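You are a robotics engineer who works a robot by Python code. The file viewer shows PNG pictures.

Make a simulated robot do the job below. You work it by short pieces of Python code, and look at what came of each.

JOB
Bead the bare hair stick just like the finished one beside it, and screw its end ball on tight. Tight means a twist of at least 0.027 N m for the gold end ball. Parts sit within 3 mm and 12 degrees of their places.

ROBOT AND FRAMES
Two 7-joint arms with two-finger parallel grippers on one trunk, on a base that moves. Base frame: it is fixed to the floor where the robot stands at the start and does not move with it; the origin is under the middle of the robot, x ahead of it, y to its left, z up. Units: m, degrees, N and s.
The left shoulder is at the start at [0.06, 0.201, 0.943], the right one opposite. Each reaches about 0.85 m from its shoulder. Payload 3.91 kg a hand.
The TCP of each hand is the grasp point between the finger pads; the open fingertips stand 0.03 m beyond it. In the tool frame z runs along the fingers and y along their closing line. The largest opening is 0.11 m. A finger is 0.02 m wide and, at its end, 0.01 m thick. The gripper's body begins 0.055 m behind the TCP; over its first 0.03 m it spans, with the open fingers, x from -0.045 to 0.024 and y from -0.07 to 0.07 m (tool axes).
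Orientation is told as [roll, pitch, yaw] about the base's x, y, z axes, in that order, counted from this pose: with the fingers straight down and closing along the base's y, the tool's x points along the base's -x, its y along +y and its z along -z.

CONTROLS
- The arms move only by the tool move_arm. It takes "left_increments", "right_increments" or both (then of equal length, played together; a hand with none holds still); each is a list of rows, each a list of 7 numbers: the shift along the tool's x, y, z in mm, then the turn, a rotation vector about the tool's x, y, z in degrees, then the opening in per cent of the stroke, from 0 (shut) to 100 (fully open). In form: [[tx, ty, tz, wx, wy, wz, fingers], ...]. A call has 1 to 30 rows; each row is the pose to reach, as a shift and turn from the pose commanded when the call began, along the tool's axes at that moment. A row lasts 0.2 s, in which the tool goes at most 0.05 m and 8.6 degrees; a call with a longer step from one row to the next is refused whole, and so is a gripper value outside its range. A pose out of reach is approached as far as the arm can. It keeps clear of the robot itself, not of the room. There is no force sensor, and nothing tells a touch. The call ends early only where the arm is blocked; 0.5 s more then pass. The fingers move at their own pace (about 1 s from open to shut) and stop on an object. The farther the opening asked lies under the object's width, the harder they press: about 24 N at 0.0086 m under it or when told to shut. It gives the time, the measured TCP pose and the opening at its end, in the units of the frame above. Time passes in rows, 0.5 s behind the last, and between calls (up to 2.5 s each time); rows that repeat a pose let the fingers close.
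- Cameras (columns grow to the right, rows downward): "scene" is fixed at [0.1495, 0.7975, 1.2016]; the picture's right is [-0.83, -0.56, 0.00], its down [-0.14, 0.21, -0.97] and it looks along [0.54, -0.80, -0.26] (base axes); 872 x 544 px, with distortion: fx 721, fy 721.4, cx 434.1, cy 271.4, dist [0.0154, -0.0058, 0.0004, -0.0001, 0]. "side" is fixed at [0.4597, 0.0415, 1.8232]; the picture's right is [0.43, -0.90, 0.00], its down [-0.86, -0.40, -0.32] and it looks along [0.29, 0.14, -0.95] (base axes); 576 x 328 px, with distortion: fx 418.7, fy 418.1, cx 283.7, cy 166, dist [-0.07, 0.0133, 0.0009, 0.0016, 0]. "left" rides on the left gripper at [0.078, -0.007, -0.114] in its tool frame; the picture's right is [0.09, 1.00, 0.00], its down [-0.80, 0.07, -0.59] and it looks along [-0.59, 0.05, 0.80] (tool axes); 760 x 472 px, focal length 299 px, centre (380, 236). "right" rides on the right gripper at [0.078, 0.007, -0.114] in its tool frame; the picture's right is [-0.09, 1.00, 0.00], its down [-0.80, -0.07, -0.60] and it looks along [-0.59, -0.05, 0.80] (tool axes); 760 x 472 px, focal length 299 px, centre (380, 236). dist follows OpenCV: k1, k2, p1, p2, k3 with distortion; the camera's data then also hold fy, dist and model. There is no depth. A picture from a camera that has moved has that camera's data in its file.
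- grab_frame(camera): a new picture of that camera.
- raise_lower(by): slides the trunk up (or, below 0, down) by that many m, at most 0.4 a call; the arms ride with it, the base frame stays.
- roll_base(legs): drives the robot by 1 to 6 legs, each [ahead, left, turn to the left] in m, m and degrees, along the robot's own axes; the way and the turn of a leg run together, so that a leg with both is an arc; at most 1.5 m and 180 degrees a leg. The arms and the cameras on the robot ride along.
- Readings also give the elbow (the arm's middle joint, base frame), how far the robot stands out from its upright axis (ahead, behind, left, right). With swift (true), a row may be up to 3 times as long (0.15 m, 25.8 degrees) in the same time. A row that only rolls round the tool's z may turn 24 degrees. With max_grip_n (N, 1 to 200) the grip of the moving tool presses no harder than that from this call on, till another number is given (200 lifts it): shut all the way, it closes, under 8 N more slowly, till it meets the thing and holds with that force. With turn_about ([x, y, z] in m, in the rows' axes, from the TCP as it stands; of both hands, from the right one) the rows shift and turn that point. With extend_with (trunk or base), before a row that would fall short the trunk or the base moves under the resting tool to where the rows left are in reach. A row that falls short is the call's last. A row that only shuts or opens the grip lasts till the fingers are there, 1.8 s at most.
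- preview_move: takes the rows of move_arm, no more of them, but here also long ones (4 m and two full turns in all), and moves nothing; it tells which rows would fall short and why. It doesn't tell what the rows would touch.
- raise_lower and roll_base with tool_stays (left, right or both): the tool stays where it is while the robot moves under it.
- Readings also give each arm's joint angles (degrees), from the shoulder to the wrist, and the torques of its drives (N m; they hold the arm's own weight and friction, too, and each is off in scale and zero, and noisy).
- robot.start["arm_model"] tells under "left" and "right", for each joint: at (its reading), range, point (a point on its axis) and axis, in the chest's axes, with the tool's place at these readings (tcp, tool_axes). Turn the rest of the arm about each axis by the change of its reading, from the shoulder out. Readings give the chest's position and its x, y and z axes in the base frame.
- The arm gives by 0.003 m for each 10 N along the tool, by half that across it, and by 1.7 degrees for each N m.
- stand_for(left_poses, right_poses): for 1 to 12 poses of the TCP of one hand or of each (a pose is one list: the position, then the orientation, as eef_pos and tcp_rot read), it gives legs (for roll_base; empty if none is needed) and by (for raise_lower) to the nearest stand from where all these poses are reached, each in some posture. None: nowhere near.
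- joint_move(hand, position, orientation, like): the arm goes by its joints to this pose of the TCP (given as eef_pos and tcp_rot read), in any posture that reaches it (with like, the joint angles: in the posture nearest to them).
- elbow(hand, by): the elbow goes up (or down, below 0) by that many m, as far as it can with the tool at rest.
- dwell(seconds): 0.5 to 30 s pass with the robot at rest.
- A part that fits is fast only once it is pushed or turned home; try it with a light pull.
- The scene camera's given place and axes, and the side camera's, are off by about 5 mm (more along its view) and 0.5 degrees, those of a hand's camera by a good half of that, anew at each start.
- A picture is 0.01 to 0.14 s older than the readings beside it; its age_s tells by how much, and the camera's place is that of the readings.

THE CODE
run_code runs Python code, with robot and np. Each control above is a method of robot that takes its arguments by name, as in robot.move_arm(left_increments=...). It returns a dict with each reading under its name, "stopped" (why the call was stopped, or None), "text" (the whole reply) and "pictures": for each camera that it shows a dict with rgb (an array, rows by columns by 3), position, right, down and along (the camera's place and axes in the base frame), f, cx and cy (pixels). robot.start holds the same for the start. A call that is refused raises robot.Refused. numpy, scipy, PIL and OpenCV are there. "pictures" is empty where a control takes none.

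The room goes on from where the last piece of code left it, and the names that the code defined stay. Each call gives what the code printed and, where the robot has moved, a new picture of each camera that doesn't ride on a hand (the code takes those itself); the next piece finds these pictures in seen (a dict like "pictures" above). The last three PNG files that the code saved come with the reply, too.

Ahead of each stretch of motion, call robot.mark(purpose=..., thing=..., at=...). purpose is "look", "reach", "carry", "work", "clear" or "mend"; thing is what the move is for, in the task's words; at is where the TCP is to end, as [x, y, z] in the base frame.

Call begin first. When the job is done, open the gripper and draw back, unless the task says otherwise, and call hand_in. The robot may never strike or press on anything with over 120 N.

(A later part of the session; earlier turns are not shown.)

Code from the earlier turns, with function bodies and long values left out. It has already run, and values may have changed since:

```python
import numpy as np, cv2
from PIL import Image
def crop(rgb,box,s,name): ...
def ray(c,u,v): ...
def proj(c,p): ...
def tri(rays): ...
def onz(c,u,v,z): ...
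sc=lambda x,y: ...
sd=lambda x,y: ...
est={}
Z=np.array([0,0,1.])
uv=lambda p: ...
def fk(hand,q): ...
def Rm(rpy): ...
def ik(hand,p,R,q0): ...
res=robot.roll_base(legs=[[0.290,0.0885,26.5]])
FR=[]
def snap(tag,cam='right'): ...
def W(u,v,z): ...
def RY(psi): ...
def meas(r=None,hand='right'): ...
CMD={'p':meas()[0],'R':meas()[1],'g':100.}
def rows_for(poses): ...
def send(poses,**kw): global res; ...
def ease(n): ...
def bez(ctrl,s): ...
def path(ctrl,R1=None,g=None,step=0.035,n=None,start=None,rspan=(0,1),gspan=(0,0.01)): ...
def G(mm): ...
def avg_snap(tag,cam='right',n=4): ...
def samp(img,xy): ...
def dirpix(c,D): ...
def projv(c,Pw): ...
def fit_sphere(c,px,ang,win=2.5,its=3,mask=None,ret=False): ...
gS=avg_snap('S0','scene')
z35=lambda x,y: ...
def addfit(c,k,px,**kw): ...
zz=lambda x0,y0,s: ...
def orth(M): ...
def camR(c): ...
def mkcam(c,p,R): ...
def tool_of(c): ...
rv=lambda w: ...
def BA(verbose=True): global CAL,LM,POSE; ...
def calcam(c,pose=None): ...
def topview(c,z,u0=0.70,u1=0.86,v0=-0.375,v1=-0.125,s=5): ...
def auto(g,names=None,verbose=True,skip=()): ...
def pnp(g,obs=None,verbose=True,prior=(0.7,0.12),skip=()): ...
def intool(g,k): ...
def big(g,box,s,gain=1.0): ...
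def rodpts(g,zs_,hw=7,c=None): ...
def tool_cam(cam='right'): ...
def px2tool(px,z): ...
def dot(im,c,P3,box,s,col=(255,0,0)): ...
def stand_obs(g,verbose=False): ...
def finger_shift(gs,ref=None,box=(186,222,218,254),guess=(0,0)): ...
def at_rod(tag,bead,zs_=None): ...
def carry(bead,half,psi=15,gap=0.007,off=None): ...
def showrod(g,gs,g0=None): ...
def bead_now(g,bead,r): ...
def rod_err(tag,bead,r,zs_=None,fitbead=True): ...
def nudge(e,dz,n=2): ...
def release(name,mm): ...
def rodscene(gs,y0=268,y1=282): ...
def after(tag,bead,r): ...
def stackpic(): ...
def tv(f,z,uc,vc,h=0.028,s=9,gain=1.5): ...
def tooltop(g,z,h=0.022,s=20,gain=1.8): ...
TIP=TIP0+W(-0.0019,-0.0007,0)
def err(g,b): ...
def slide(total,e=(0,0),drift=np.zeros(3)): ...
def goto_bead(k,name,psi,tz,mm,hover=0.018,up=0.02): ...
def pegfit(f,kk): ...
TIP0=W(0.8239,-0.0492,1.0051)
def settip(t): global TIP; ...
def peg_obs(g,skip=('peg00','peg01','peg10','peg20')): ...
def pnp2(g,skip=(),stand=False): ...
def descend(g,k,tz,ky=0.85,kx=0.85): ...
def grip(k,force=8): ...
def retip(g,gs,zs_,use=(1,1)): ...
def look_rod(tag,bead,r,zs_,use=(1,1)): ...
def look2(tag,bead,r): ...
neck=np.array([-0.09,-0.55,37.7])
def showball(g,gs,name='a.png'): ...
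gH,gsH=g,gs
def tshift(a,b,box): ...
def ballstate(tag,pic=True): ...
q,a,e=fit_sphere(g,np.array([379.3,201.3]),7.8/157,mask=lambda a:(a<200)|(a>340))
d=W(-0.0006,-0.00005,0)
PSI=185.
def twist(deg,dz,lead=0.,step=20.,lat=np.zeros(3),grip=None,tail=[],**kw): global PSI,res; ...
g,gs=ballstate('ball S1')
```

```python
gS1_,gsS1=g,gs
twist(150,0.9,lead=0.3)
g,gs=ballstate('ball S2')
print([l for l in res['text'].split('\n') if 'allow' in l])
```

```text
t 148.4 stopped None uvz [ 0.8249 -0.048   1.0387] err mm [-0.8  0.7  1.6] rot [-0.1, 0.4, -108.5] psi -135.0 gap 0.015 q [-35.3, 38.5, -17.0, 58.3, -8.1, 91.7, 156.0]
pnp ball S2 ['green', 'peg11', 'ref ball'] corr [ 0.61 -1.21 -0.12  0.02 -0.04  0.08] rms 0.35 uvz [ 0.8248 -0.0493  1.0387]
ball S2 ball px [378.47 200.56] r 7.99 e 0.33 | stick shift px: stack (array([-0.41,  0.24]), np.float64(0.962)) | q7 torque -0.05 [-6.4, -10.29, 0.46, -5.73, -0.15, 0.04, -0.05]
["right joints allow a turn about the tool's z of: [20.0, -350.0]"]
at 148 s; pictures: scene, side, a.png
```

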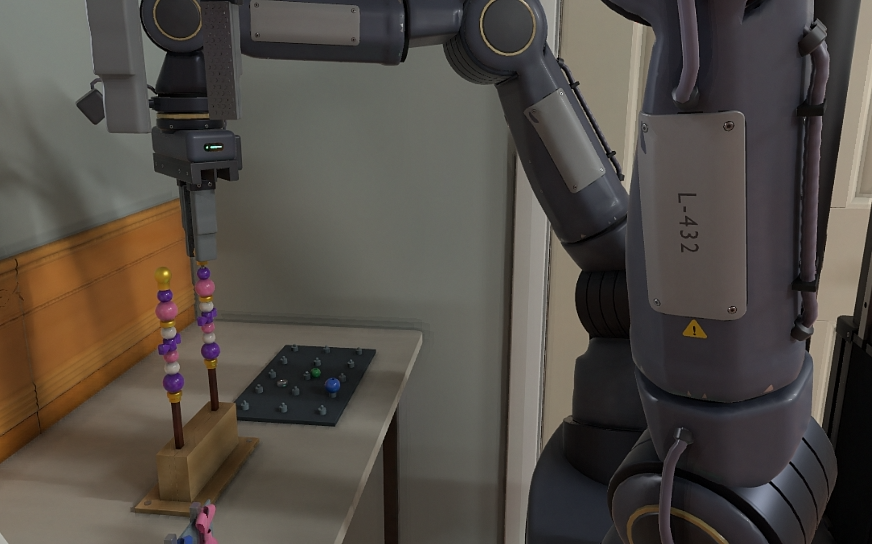

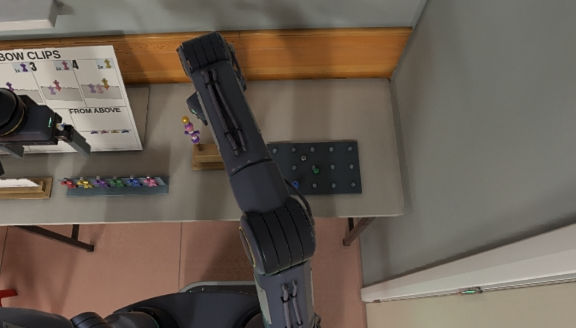

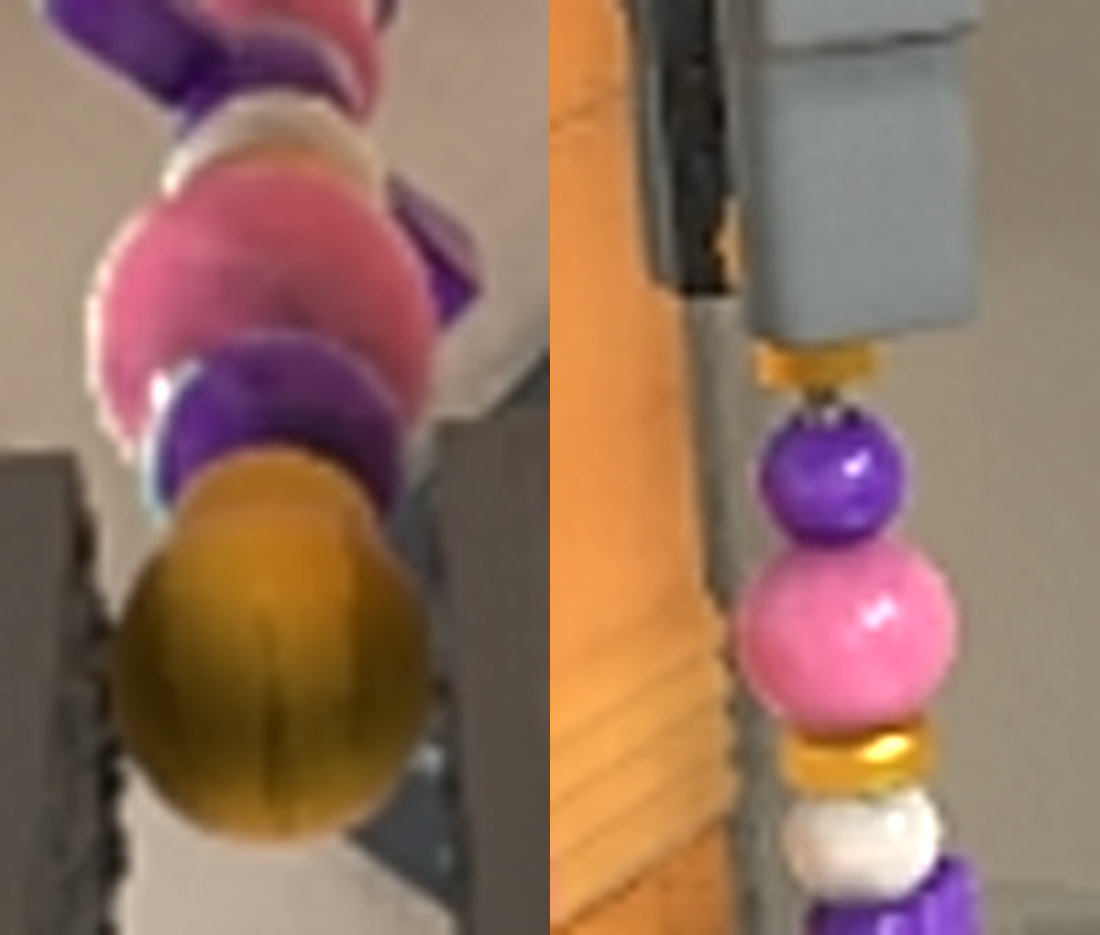

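```python
def gapmeas(gs,cx=(205.0,286.0),show=False):
    c=calcam(gs);d=np.linalg.norm(np.r_[TIP0[:2],0.9776]-c['position'])
    q,a,e=fit_sphere(gs,np.array(cx),0.010/d,win=2,mask=lambda a:(np.abs(a-90)>40)&(np.abs(a-270)>40))
    ax=projv(c,np.r_[TIP0[:2],0.9786])-projv(c,np.r_[TIP0[:2],0.9776])   # px per mm up
    hs=np.arange(17,28,0.1);n=np.array([1.,0])
    xy=q+hs[:,None,None]*ax+np.array([-3.4,-2.8,2.4,3.0])[None,:,None]*n+np.array([-0.3,0])
    S=samp(gs['rgbf'],xy).mean(1);yl=S[:,0]-S[:,2]
    hi=yl.max();i=yl.argmax();lo=yl[:i+1].min()
    th=(hi+max(lo,15))/2;j=i
    while j>0 and yl[j]>th:j-=1
    h=np.interp(th,[yl[j],yl[j+1]],[hs[j],hs[j+1]])
    return q.round(2),round(h,2)
for t in('ball T2s','ball T3s','ball S1s','ball S2s'):
    f=[x for x in FR if x['tag']==t][-1];print(t,gapmeas(f))
robot.mark(purpose='work',thing='gold end ball',at=np.r_[TIP[:2],1.038].tolist())
send([(CMD['p'],CMD['R'],G(28))])
gr=avg_snap('ball R1');gsr=avg_snap('ball R1s','scene');print('released',gapmeas(gsr),tshift(gsH,gsr,(196,294,224,372)))
twist(-320,0,step=23)
g,gs=ballstate('ball B1');print(gapmeas(gs))
showball(gr,gsr,'b.png')
```

```text
ball T2s (array([204.82, 286.56]), np.float64(25.01))
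ball T3s (array([204.76, 286.58]), np.float64(26.73))
ball S1s (array([204.57, 286.63]), np.float64(24.52))
ball S2s (array([204.14, 286.62]), np.float64(24.09))
t 149.0 stopped None uvz [ 0.8245 -0.0496  1.0369] err mm [-1.1 -0.9 -0.2] rot [-0.1, 0.3, -108.5] gap 0.0284 q [-35.1, 38.5, -16.9, 58.3, -8.1, 91.7, 155.9]
released (array([204.41, 286.52]), np.float64(23.48)) (array([-0.18,  0.06]), np.float64(0.973))
t 152.4 stopped None uvz [ 0.8247 -0.0478  1.0381] err mm [-1.   0.9  1. ] rot [0.1, 0.0, -148.4] psi 185.0 gap 0.0284 q [-6.1, 43.1, 43.4, 58.2, -43.2, 101.2, -144.8]
pnp ball B1 ['Bblue', 'green', 'peg00', 'peg02', 'peg10', 'peg12', 'peg13', 'peg21', 'peg23', 'ref pink'] corr [-0.67 -1.75 -0.82  0.13 -0.04 -0.5 ] rms 0.62 uvz [ 0.8238 -0.0496  1.0371]
ball B1 ball px [379.47 201.67] r 7.81 e 0.2 | stick shift px: stack (array([-0.17,  0.07]), np.float64(0.984)) | q7 torque -0.01 [-8.48, -12.78, 2.48, -4.75, -0.13, 0.05, -0.01]
(array([204.21, 286.49]), np.float64(23.48))
at 152 s; pictures: scene, side, a.png, b.png
```

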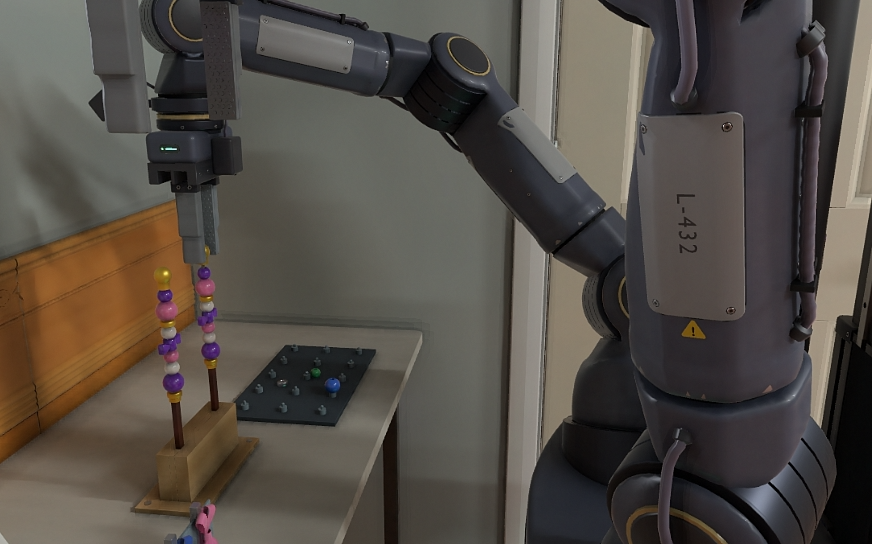

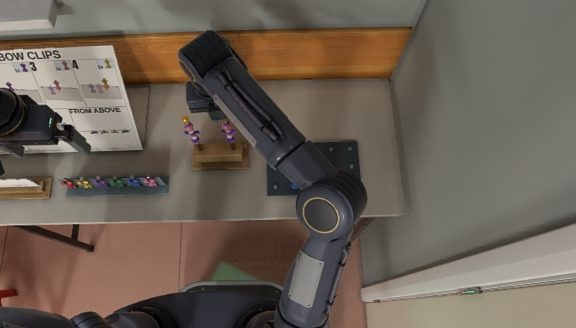

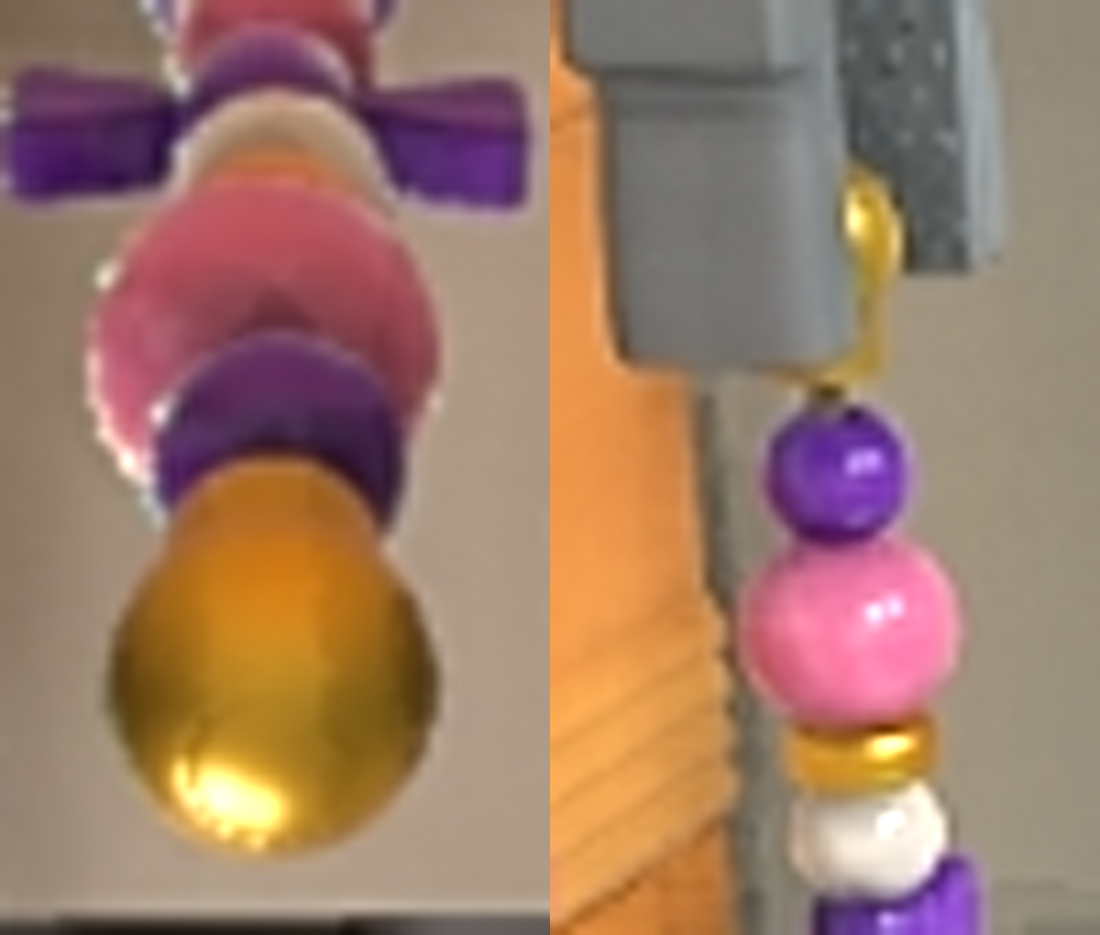

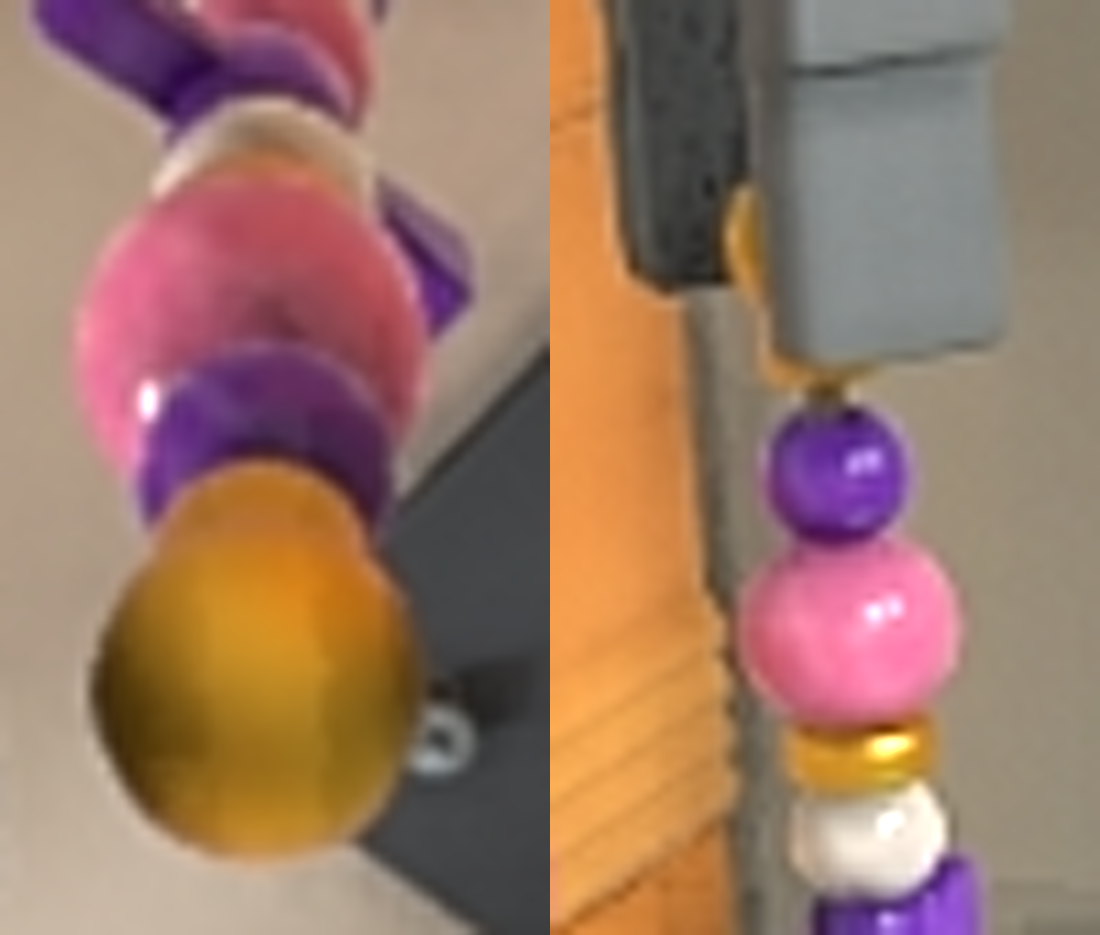

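```python
t=CMD['p']+CMD['R']@np.array([0.0003,0.0002,0])
send([(t,CMD['R'],0.)],max_grip_n=6)
g,gs=ballstate('ball G2');print(gapmeas(gs))
twist(170,0.5,step=20)
g,gs=ballstate('ball S3');print(gapmeas(gs));showball(g,gs,'b.png')
```

```text
t 153.9 stopped None uvz [ 0.8244 -0.0495  1.0378] err mm [-1.6 -0.6  0.7] rot [0.1, 0.0, -148.7] gap 0.0152 q [-6.1, 43.1, 43.3, 58.0, -43.2, 101.2, -144.8]
pnp ball G2 ['Bblue', 'peg21', 'peg23', 'ref pink'] corr [-0.6  -1.14  0.07  0.13 -0.09  0.09] rms 0.64 uvz [ 0.8242 -0.0501  1.038 ]
ball G2 ball px [379.15 202.17] r 7.67 e 0.22 | stick shift px: stack (array([-0.09,  0.03]), np.float64(0.988)) | q7 torque -0.05 [-7.27, -12.05, 2.02, -4.61, -0.13, 0.09, -0.05]
(array([204.57, 286.54]), np.float64(24.2))
t 156.3 stopped None uvz [ 0.824  -0.0492  1.0374] err mm [-2.  -0.3  0.8] rot [-0.2, 0.2, 41.3] psi 15.0 gap 0.0152 q [-20.7, 38.2, 11.8, 58.1, -24.7, 94.8, 15.6]
pnp ball S3 ['peg10', 'peg11', 'peg21', 'peg22', 'peg23', 'ref ball', 'ref pink'] corr [ 0.07  0.6   0.12  0.03 -0.06  0.5 ] rms 0.42 uvz [ 0.8248 -0.049   1.0378]
ball S3 ball px [379.35 199.61] r 8.67 e 0.2 | stick shift px: stack (array([-0.37,  0.05]), np.float64(0.976)) | q7 torque -0.03 [-7.33, -10.87, 1.1, -5.36, -0.1, 0.06, -0.03]
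(array([204.09, 286.58]), np.float64(23.96))
at 156 s; pictures: scene, side, a.png, b.png
```

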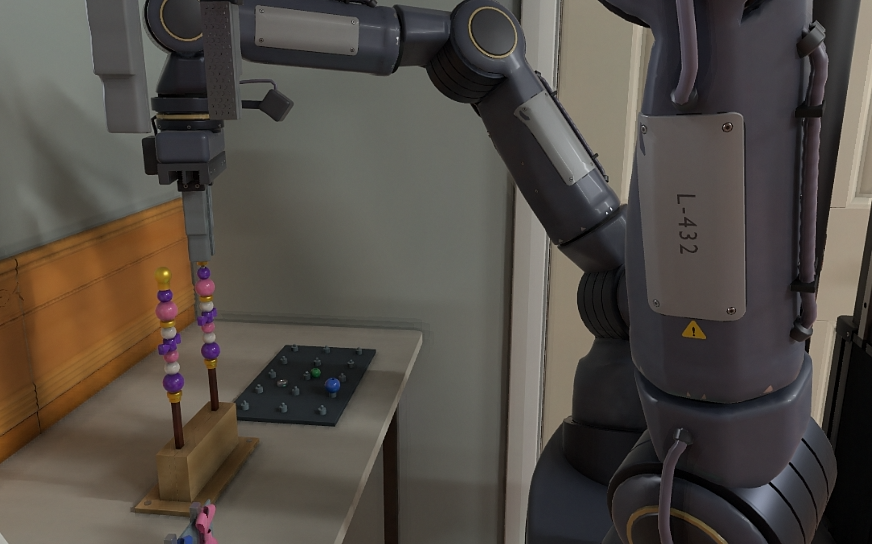

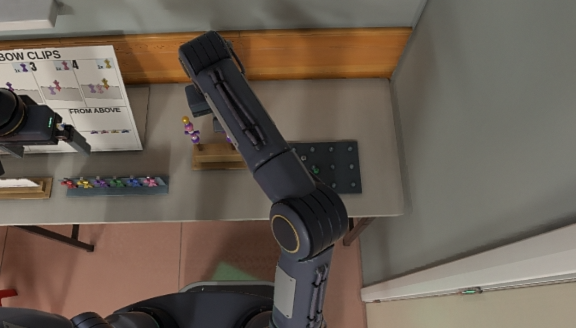

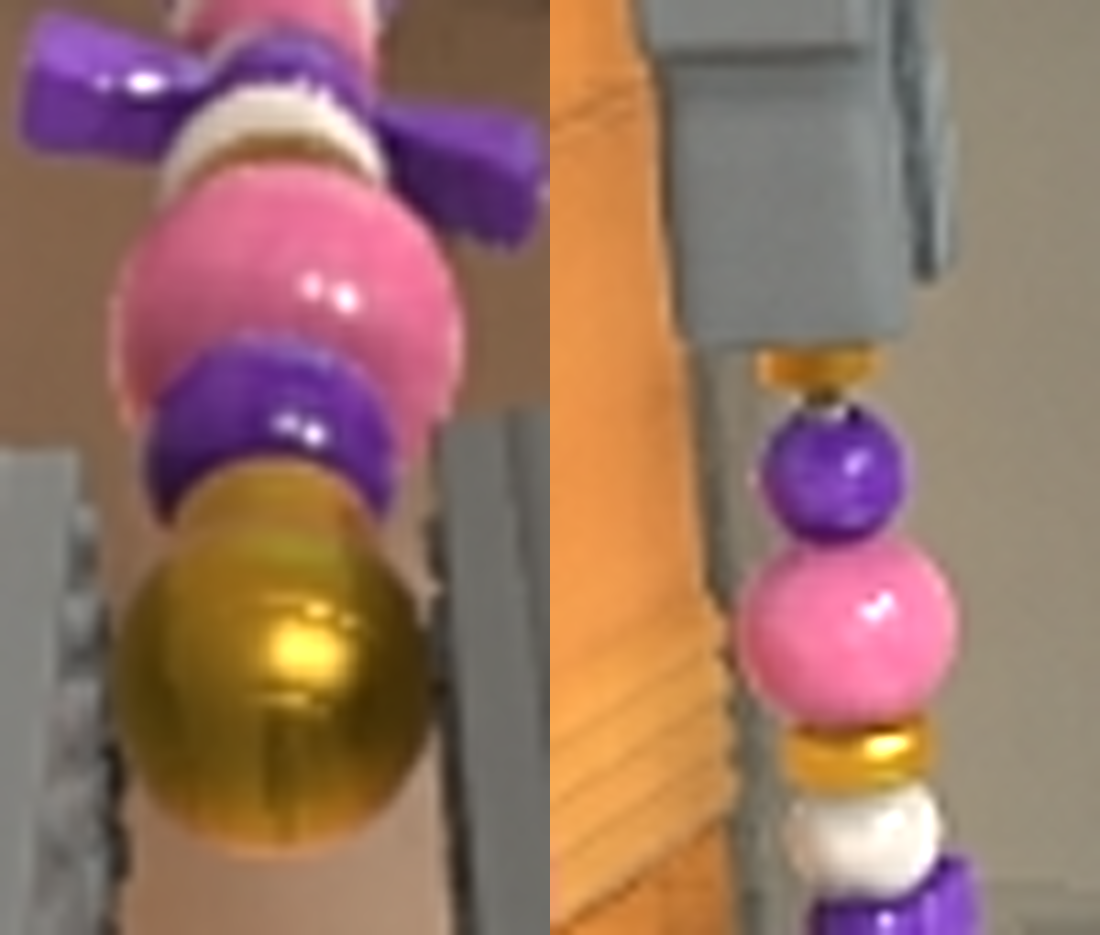

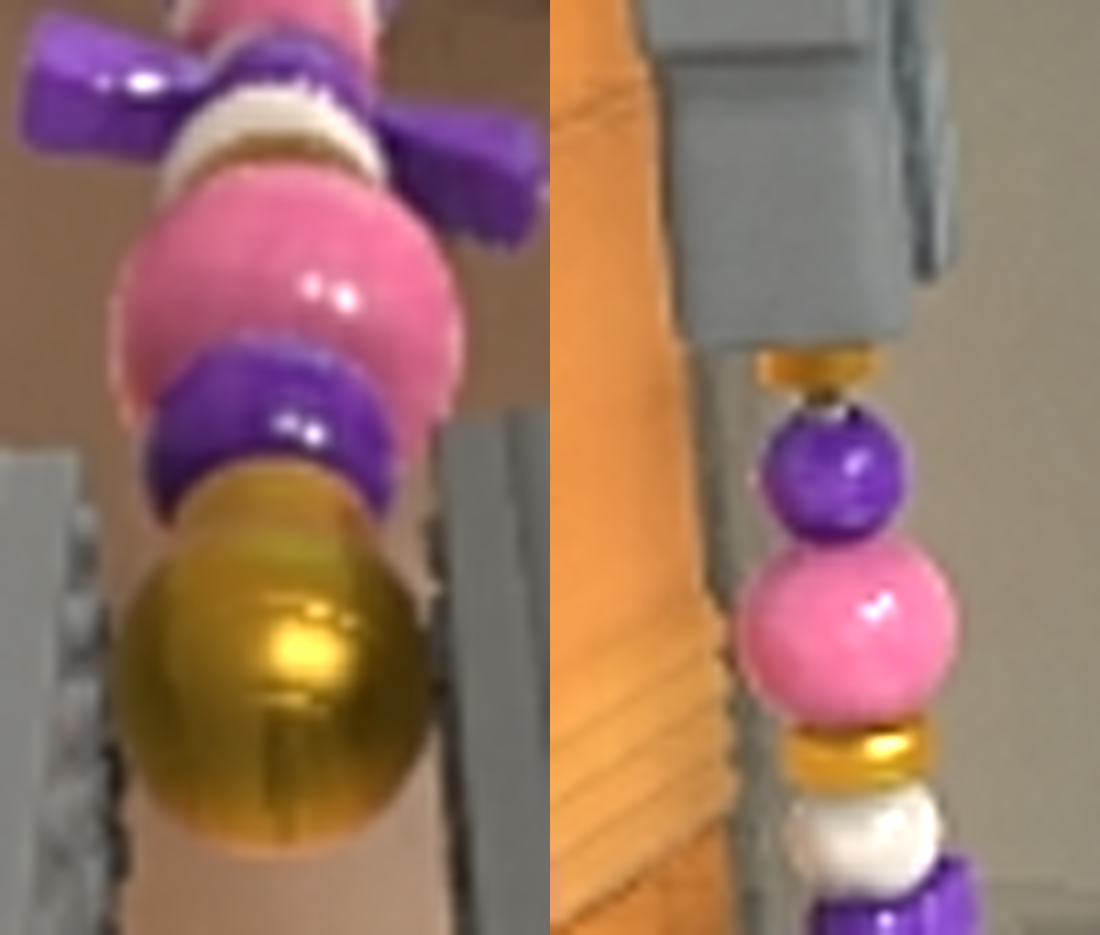

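```python
twist(155,0.2,step=22)
g,gs=ballstate('ball S4');print(gapmeas(gs));showball(g,gs,'b.png')
gS4_,gsS4=g,gs
c=calcam(gS);print('ref',gapmeas(gS,(165.85,310.13)))
Image.fromarray(np.hstack([big(x,(192,245,220,285),16,1.7) for x in [[f for f in FR if f['tag']==t][-1] for t in('ball S1s','ball S3s','ball S4s')]]+[big(gS,(151,268,179,308),16,1.7)])).save('a.png')
```

```text
t 158.6 stopped None uvz [ 0.8244 -0.0488  1.038 ] err mm [-1.6  0.   1.6] rot [-0.1, 0.1, -113.7] psi -140.0 gap 0.0151 q [-35.4, 38.3, -17.3, 58.5, -7.9, 91.7, 161.0]
pnp ball S4 ['peg11', 'ref ball'] corr [-0.47 -1.43 -0.12  0.12 -0.02  0.09] rms 0.28 uvz [ 0.8241 -0.0503  1.0375]
ball S4 ball px [379.24 200.61] r 8.53 e 0.31 | stick shift px: stack (array([ 0.39, -0.08]), np.float64(0.969)) | q7 torque -0.07 [-6.92, -11.04, 0.52, -6.4, -0.21, 0.07, -0.07]
(array([205.41, 286.31]), np.float64(23.54))
ref (array([165.87, 310.11]), np.float64(22.84))
at 159 s; pictures: scene, side, b.png, a.png
```

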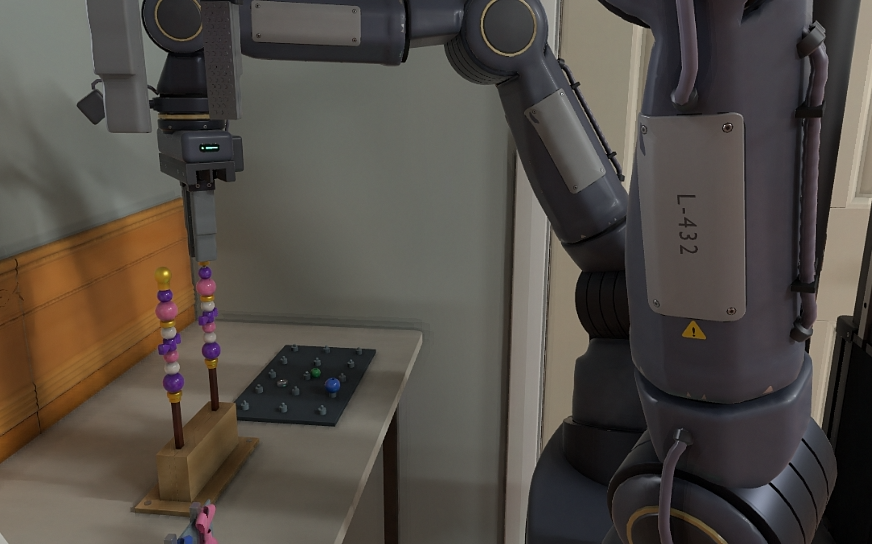

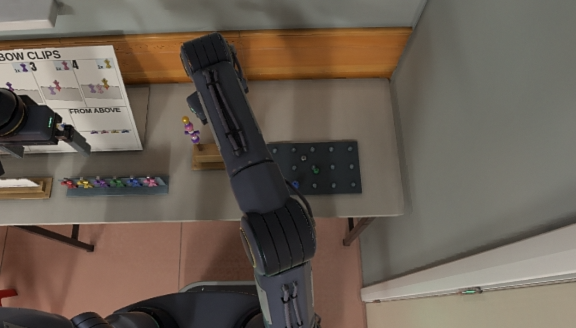

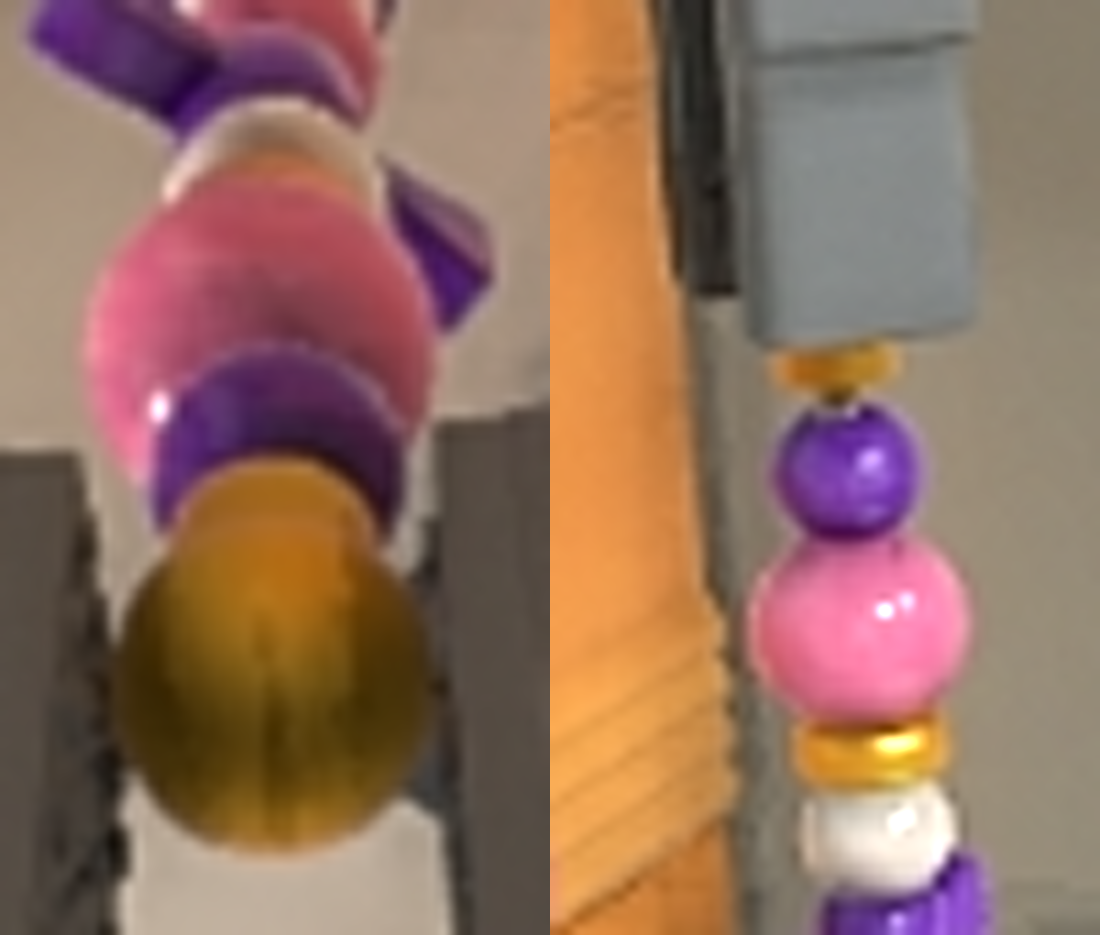

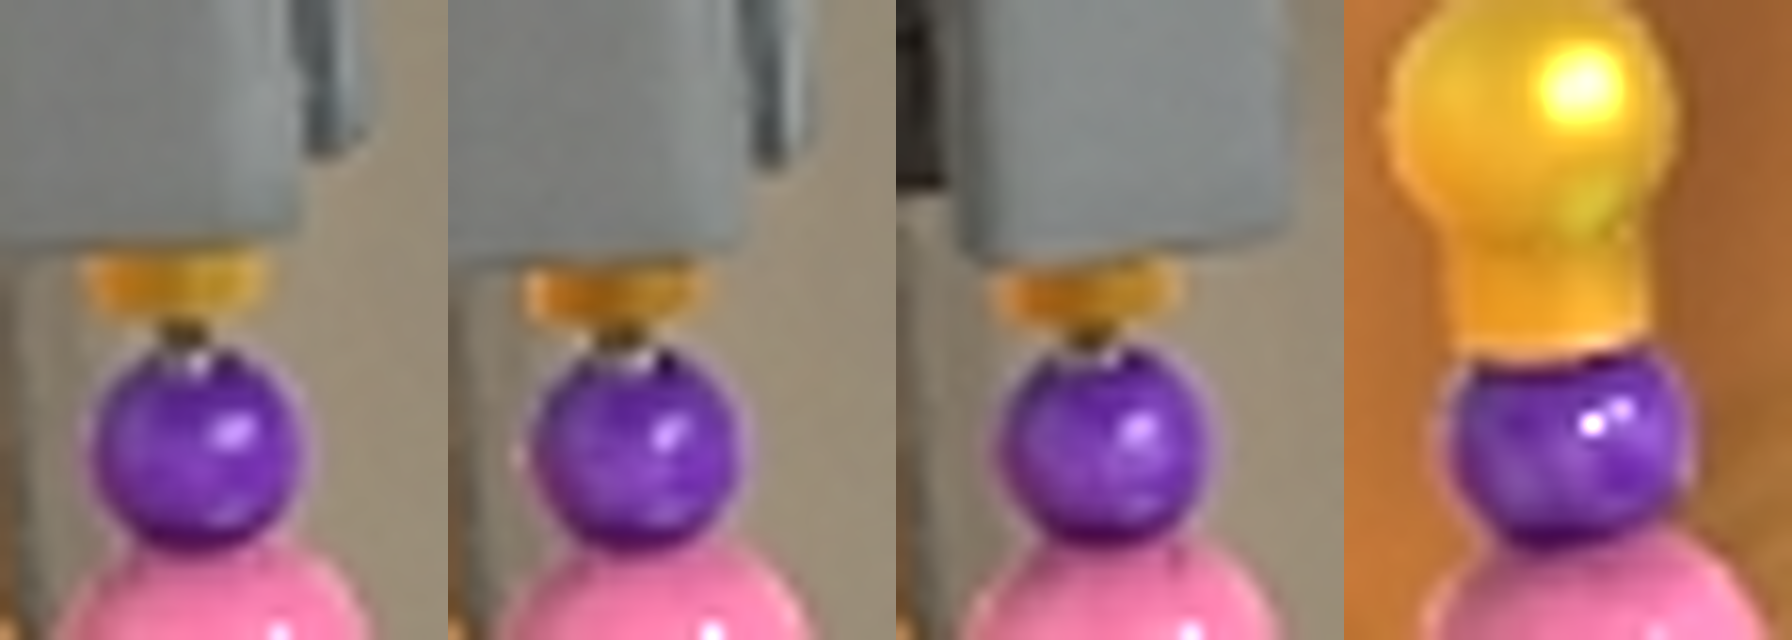

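```python
def zof(gs,px,xy):
    o,d=ray(calcam(gs),*px);t=((xy-o[:2])@d[:2])/(d[:2]@d[:2]);return uv(o+d*t)
print('our big pink',zof(gsH,(204.8,286.56),TIP[:2]),'model',zof(gS,(165.85,310.13),est['ref ball'][:2]))
def windback(deg,dz=0.):
    send([(CMD['p'],CMD['R'],G(26))])
    twist(-deg,dz,step=23.5)
windback(325,-0.6)
g,gs=ballstate('ball B2');print(gapmeas(gs))
p,R=POSE[id(g)]
print('ball in tool',px2tool(fit_sphere(g,np.array([379.3,201.3]),7.8/157,mask=lambda a:(a<200)|(a>340))[0],p[2]-1.0138),p[2]-1.0138)
```

```text
our big pink [ 0.8244 -0.0498  0.9759] model [0.8239 0.0349 0.9777]
t 159.1 stopped None uvz [ 0.8245 -0.0486  1.0384] err mm [-1.5  0.3  2. ] rot [-0.1, 0.0, -113.8] gap 0.0262 q [-35.4, 38.4, -17.3, 58.3, -7.9, 91.8, 161.0]
t 162.5 stopped None uvz [ 0.8253 -0.0499  1.0376] err mm [-0.7 -1.   0.6] rot [-0.2, -0.4, -148.5] psi 185.0 gap 0.0262 q [-6.1, 43.1, 42.9, 58.1, -42.6, 101.1, -145.2]
pnp ball B2 ['green', 'peg11', 'peg21', 'ref pink'] corr [-0.46 -0.51 -0.36 -0.    0.04 -0.23] rms 0.57 uvz [ 0.825  -0.0506  1.0372]
ball B2 ball px [377.05 202.84] r 7.79 e 0.21 | stick shift px: stack (array([0.03, 0.15]), np.float64(0.986)) | q7 torque -0.04 [-7.43, -13.29, 2.34, -4.27, -0.11, 0.0, -0.04]
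(array([204.72, 286.8 ]), np.float64(23.5))
ball in tool [-0.42500766 -1.44205844 23.44385107] 0.02344385106594915
at 162 s; pictures: scene, side, a.png
```

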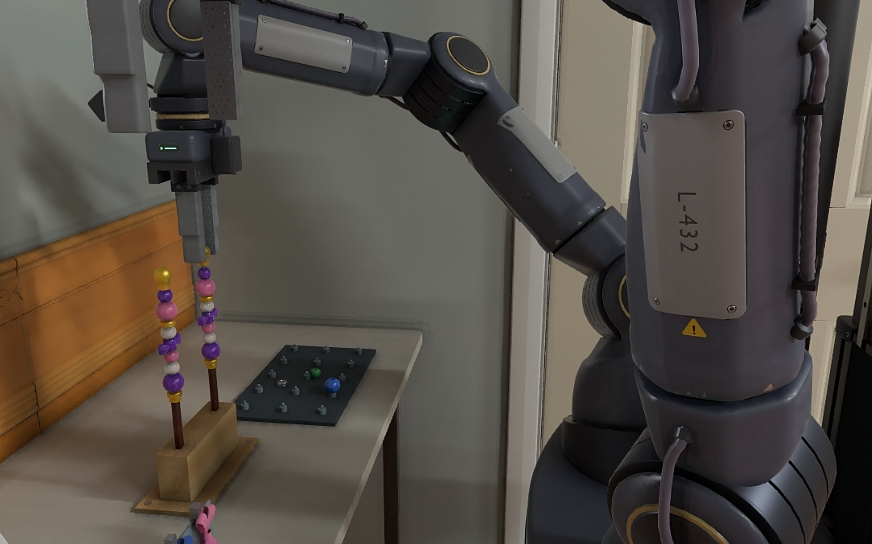

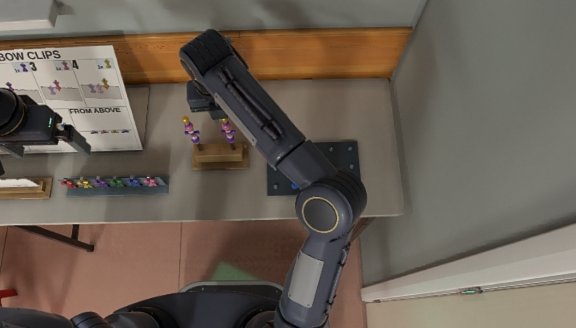

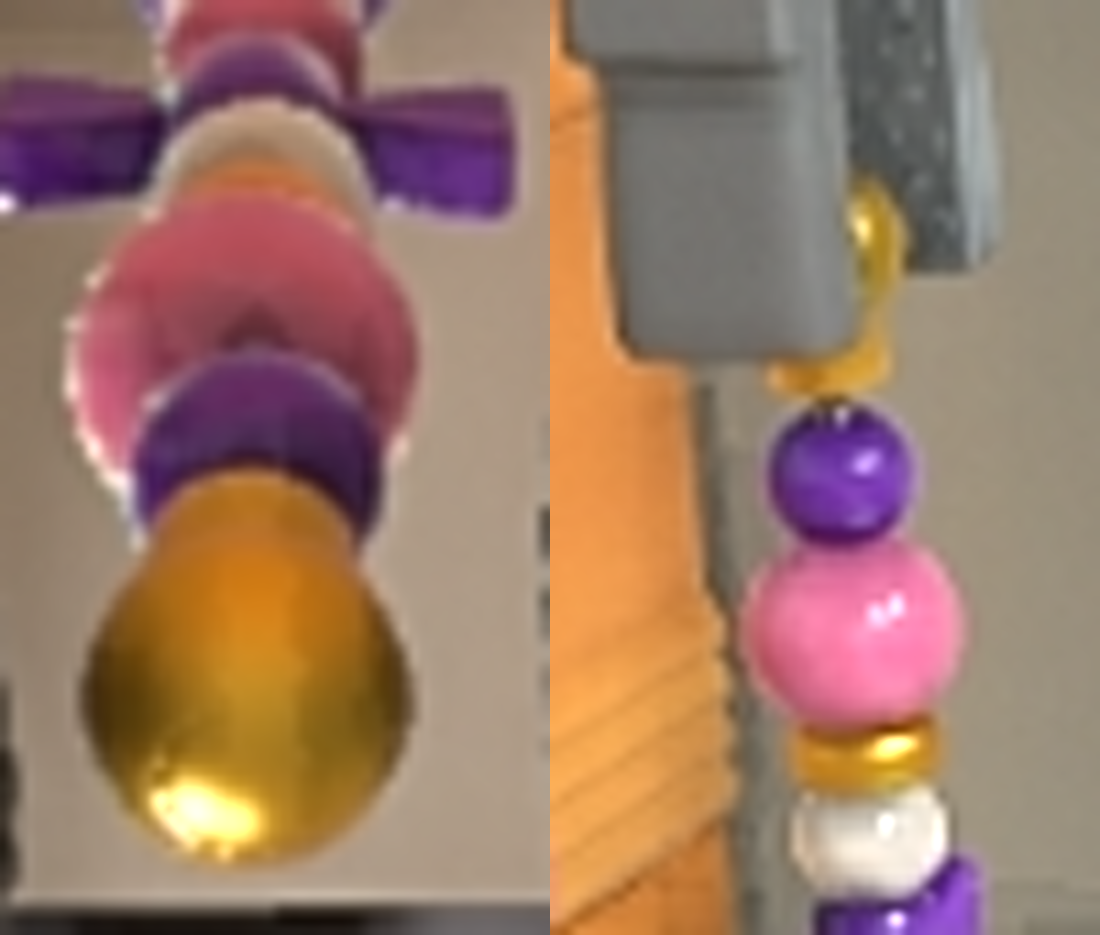

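```python
side_mask=lambda a:(np.abs(a-90)>42)&(np.abs(a-270)>42)
def stackz(gs,xy,dz=0):
    c=calcam(gs);out=[]
    for nm,z,r in (('Bpurple',0.9046,9.9),('white',0.9198,6.9),('pink',0.9318,6.9),('white2',0.9558,6.9),('Bpink',0.9774,9.9),('purple',0.9925,6.9)):
        P3=np.r_[xy,z+dz*(z-0.89)/0.1];q,a,e=fit_sphere(gs,projv(c,P3),r/1000/np.linalg.norm(P3-c['position']),win=1.8,its=4,mask=side_mask)
        out.append((nm,round(zof(gs,q,xy)[2]*1000,1),round(e,2)))
    return out
print(stackz(gs,est['ref ball'][:2]));print(stackz(gs,TIP[:2],-0.0018))
c=calcam(gs)
def strip(gs,xy,s=7):
    v=np.r_[xy,0]-c['position']*[1,1,0];v/=np.linalg.norm(v);n=np.cross(v,Z)
    zs_=np.arange(1.025,0.875,-0.001/s);ws=np.arange(-0.022,0.022,0.001/s)
    q=projv(c,np.r_[xy,0]+zs_[:,None,None]*Z+ws[None,:,None]*n).astype(np.float32)
    return np.clip(cv2.remap(gs['rgbf'],q[...,0],q[...,1],cv2.INTER_CUBIC)*1.6,0,255).astype(np.uint8)
im=np.hstack([strip(gs,est['ref ball'][:2]),strip(gs,TIP[:2])])
for y in range(0,im.shape[0],35):cv2.line(im,(290,y),(326,y),(0,255,0),1)
Image.fromarray(im).save('a.png')
```

```text
[('Bpurple', np.float64(904.6), np.float64(0.1)), ('white', np.float64(920.0), np.float64(0.13)), ('pink', np.float64(932.4), np.float64(0.11)), ('white2', np.float64(956.4), np.float64(0.1)), ('Bpink', np.float64(977.6), np.float64(0.19)), ('purple', np.float64(992.6), np.float64(0.06))]
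[('Bpurple', np.float64(904.0), np.float64(0.11)), ('white', np.float64(919.4), np.float64(0.11)), ('pink', np.float64(931.1), np.float64(0.22)), ('white2', np.float64(955.1), np.float64(0.12)), ('Bpink', np.float64(975.6), np.float64(0.12)), ('purple', np.float64(991.0), np.float64(0.09))]
at 162 s; pictures: a.png
```

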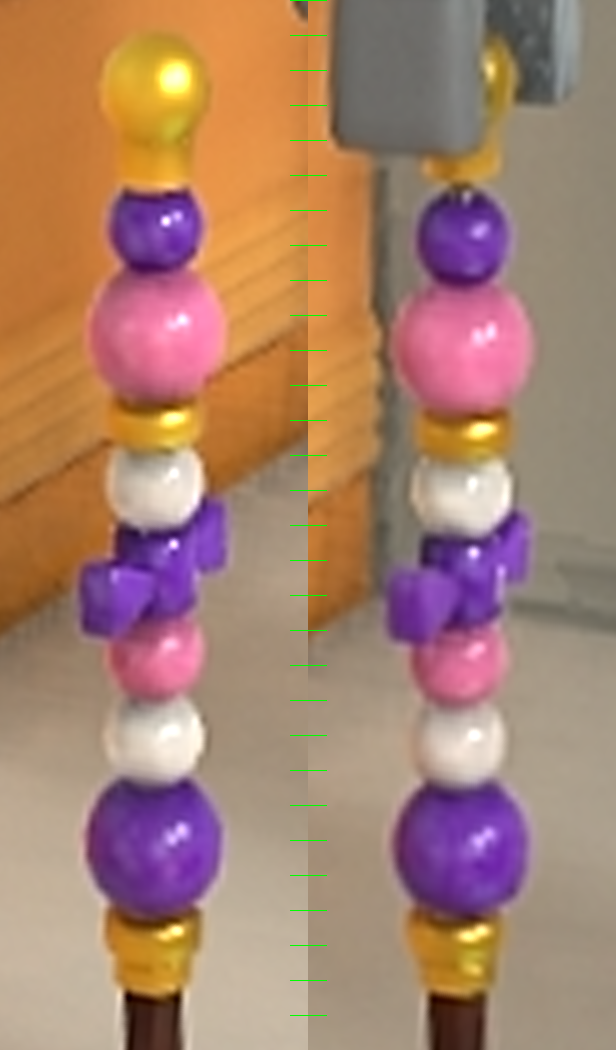

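```python
t=CMD['p']+CMD['R']@np.array([-0.0004,-0.0009,0])
send([(t,CMD['R'],G(26)),(t,CMD['R'],0.)],max_grip_n=6)
twist(325,0.8,step=22)
g,gs=ballstate('ball S5');print(gapmeas(gs))
def cmp_strip(gs,name='b.png'):
    im=np.hstack([strip(gs,est['ref ball'][:2],10)[:560],strip(gs,TIP[:2],10)[:560]])
    for y in range(0,im.shape[0],50):cv2.line(im,(420,y),(460,y),(0,255,0),1)
    Image.fromarray(im).save(name)
cmp_strip(gs)
```

```text
t 163.9 stopped None uvz [ 0.8248 -0.0486  1.0383] err mm [-0.7 -0.6  1.3] rot [-0.1, -0.1, -148.5] gap 0.0151 q [-6.2, 42.9, 42.8, 58.2, -42.7, 100.8, -145.1]
t 167.6 stopped None uvz [ 0.8252 -0.047   1.0378] err mm [-0.3  1.   1.6] rot [0.0, 0.1, -114.0] psi -140.0 gap 0.0151 q [-34.8, 38.3, -16.0, 58.4, -8.8, 91.6, 161.8]
pnp ball S5 ['green', 'peg11', 'peg21', 'peg23', 'ref ball'] corr [ 0.01 -1.71  0.09  0.06 -0.05  0.12] rms 0.36 uvz [ 0.8246 -0.0492  1.0379]
ball S5 ball px [379.48 200.43] r 8.45 e 0.31 | stick shift px: stack (array([0.04, 0.05]), np.float64(0.977)) | q7 torque -0.03 [-7.18, -10.6, 0.17, -5.27, -0.16, -0.04, -0.03]
(array([204.66, 286.56]), np.float64(22.98))
at 168 s; pictures: scene, side, a.png, b.png
```

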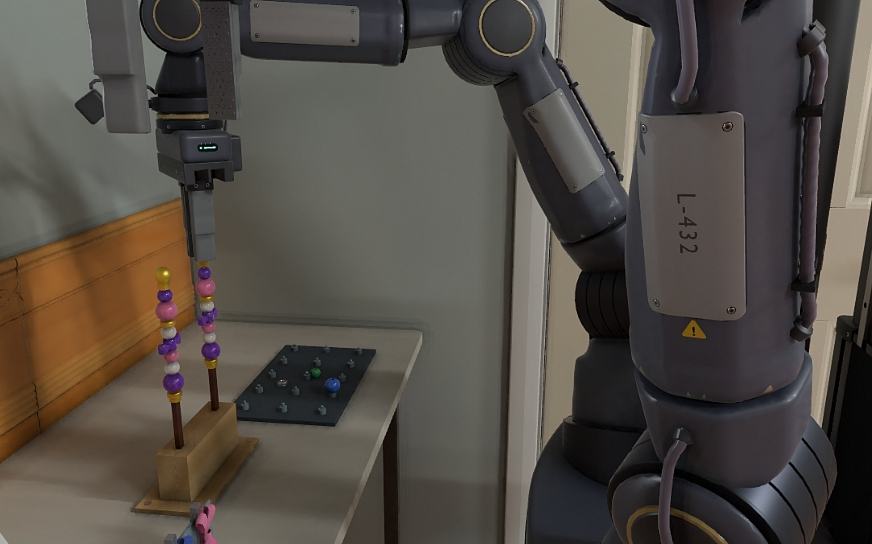

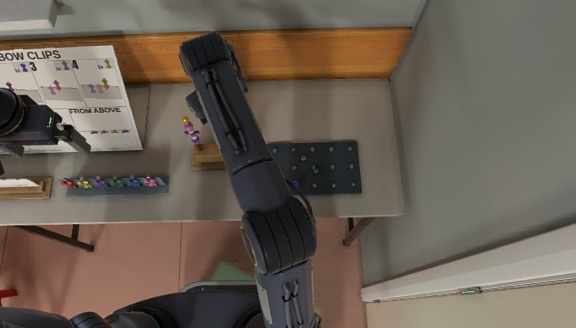

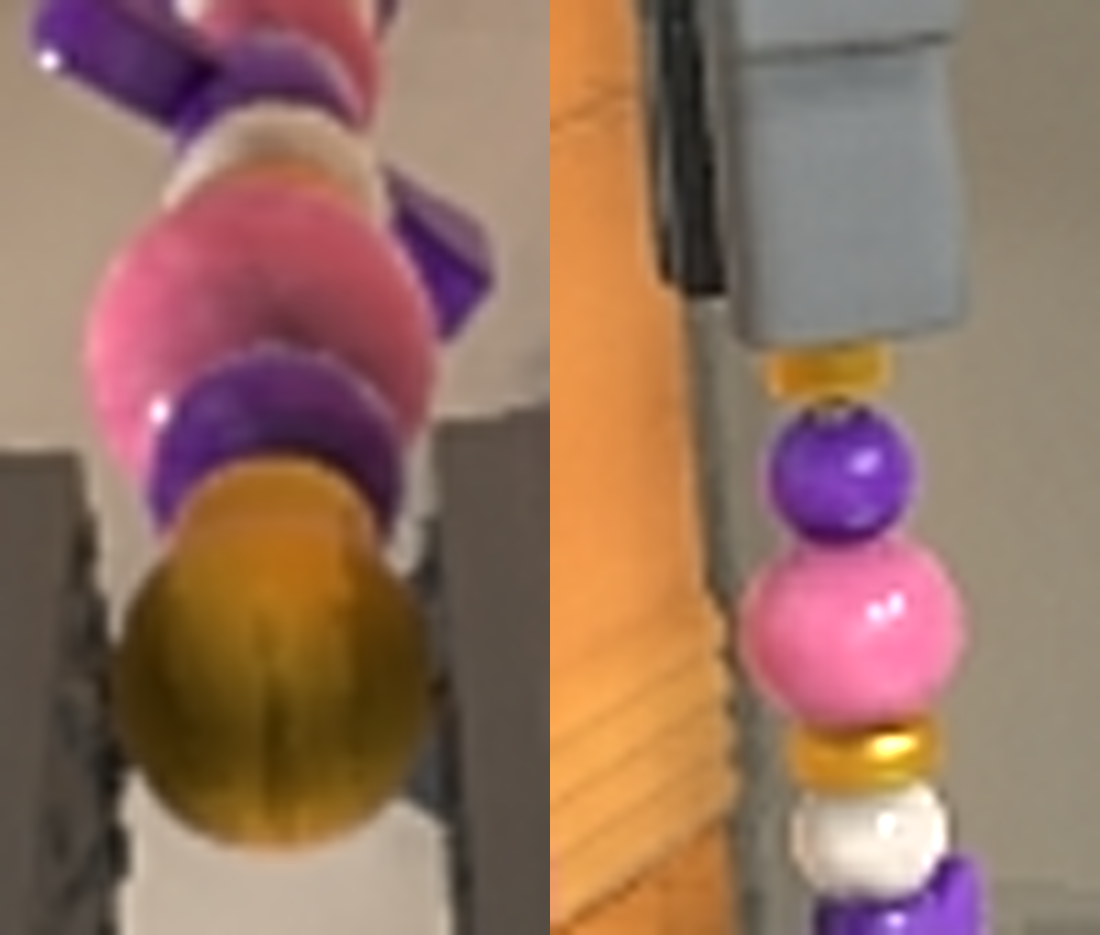

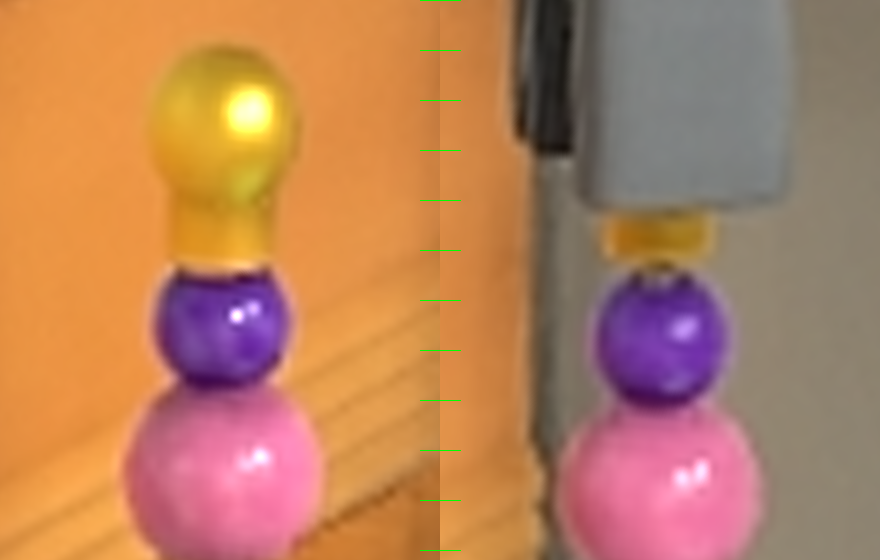

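```python
def recentre(tag,zball):
    g,gs=ballstate(tag,pic=False);p,R=POSE[id(g)]
    b=px2tool(fit_sphere(g,np.array([379.3,201.3]),7.8/157,mask=lambda a:(a<200)|(a>340),its=5)[0],p[2]-zball);print('ball in tool',b.round(2),gapmeas(gs))
    d=np.clip([b[0]+0.1,b[1]+0.3],-1.5,1.5)*0.7
    return CMD['p']+CMD['R']@np.r_[d,0]/1000
windback(325,-0.2)
t=recentre('ball B3',1.0131)
send([(t,CMD['R'],G(26)),(t,CMD['R'],0.)],max_grip_n=6)
twist(325,0.7,step=22)
g,gs=ballstate('ball S6');print(gapmeas(gs));cmp_strip(gs)
```

```text
t 168.3 stopped None uvz [ 0.8249 -0.0484  1.0364] err mm [-0.6 -0.4  0.2] rot [0.0, 0.1, -113.5] gap 0.026 q [-34.7, 38.3, -15.9, 58.6, -8.9, 91.5, 161.3]
t 171.7 stopped None uvz [ 0.8231 -0.0463  1.0371] err mm [-2.4  1.7  0.7] rot [0.0, -0.2, -148.6] psi 185.0 gap 0.026 q [-6.3, 43.2, 43.2, 58.0, -43.0, 101.3, -144.8]
pnp ball B3 ['Bblue', 'green', 'peg11', 'peg12', 'peg13', 'peg21', 'peg22', 'peg23', 'ref pink'] corr [-0.02 -1.41 -0.74  0.07 -0.08 -0.74] rms 0.6 uvz [ 0.8235 -0.0487  1.0366]
ball B3 ball px [379.71 200.94] r 7.77 e 0.2 | stick shift px: stack (array([-0.05,  0.17]), np.float64(0.984)) | q7 torque -0.02 [-7.69, -12.91, 2.45, -4.82, -0.16, 0.06, -0.02]
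ball in tool [ 0.55  0.03 23.5 ] (array([204.58, 286.56]), np.float64(22.61))
t 172.9 stopped None uvz [ 0.8248 -0.0485  1.0368] err mm [-1.1 -0.3  0.4] rot [0.0, 0.1, -148.6] gap 0.015 q [-6.2, 43.1, 43.2, 58.2, -43.1, 101.1, -144.9]
t 176.5 stopped None uvz [ 0.8254 -0.0483  1.0366] err mm [-0.6 -0.1  0.9] rot [0.0, -0.2, -114.0] psi -140.0 gap 0.0149 q [-34.6, 38.6, -15.8, 58.1, -8.9, 92.0, 161.8]
pnp ball S6 ['green', 'ref ball'] corr [-0.49 -0.74  0.33  0.1  -0.05  0.55] rms 0.31 uvz [ 0.8247 -0.0494  1.0371]
ball S6 ball px [379.65 201.5 ] r 8.3 e 0.26 | stick shift px: stack (array([ 0.03, -0.14]), np.float64(0.973)) | q7 torque -0.04 [-7.89, -11.5, 0.43, -6.51, -0.09, -0.05, -0.04]
(array([204.84, 286.33]), np.float64(22.38))
at 176 s; pictures: scene, side, a.png, b.png
```

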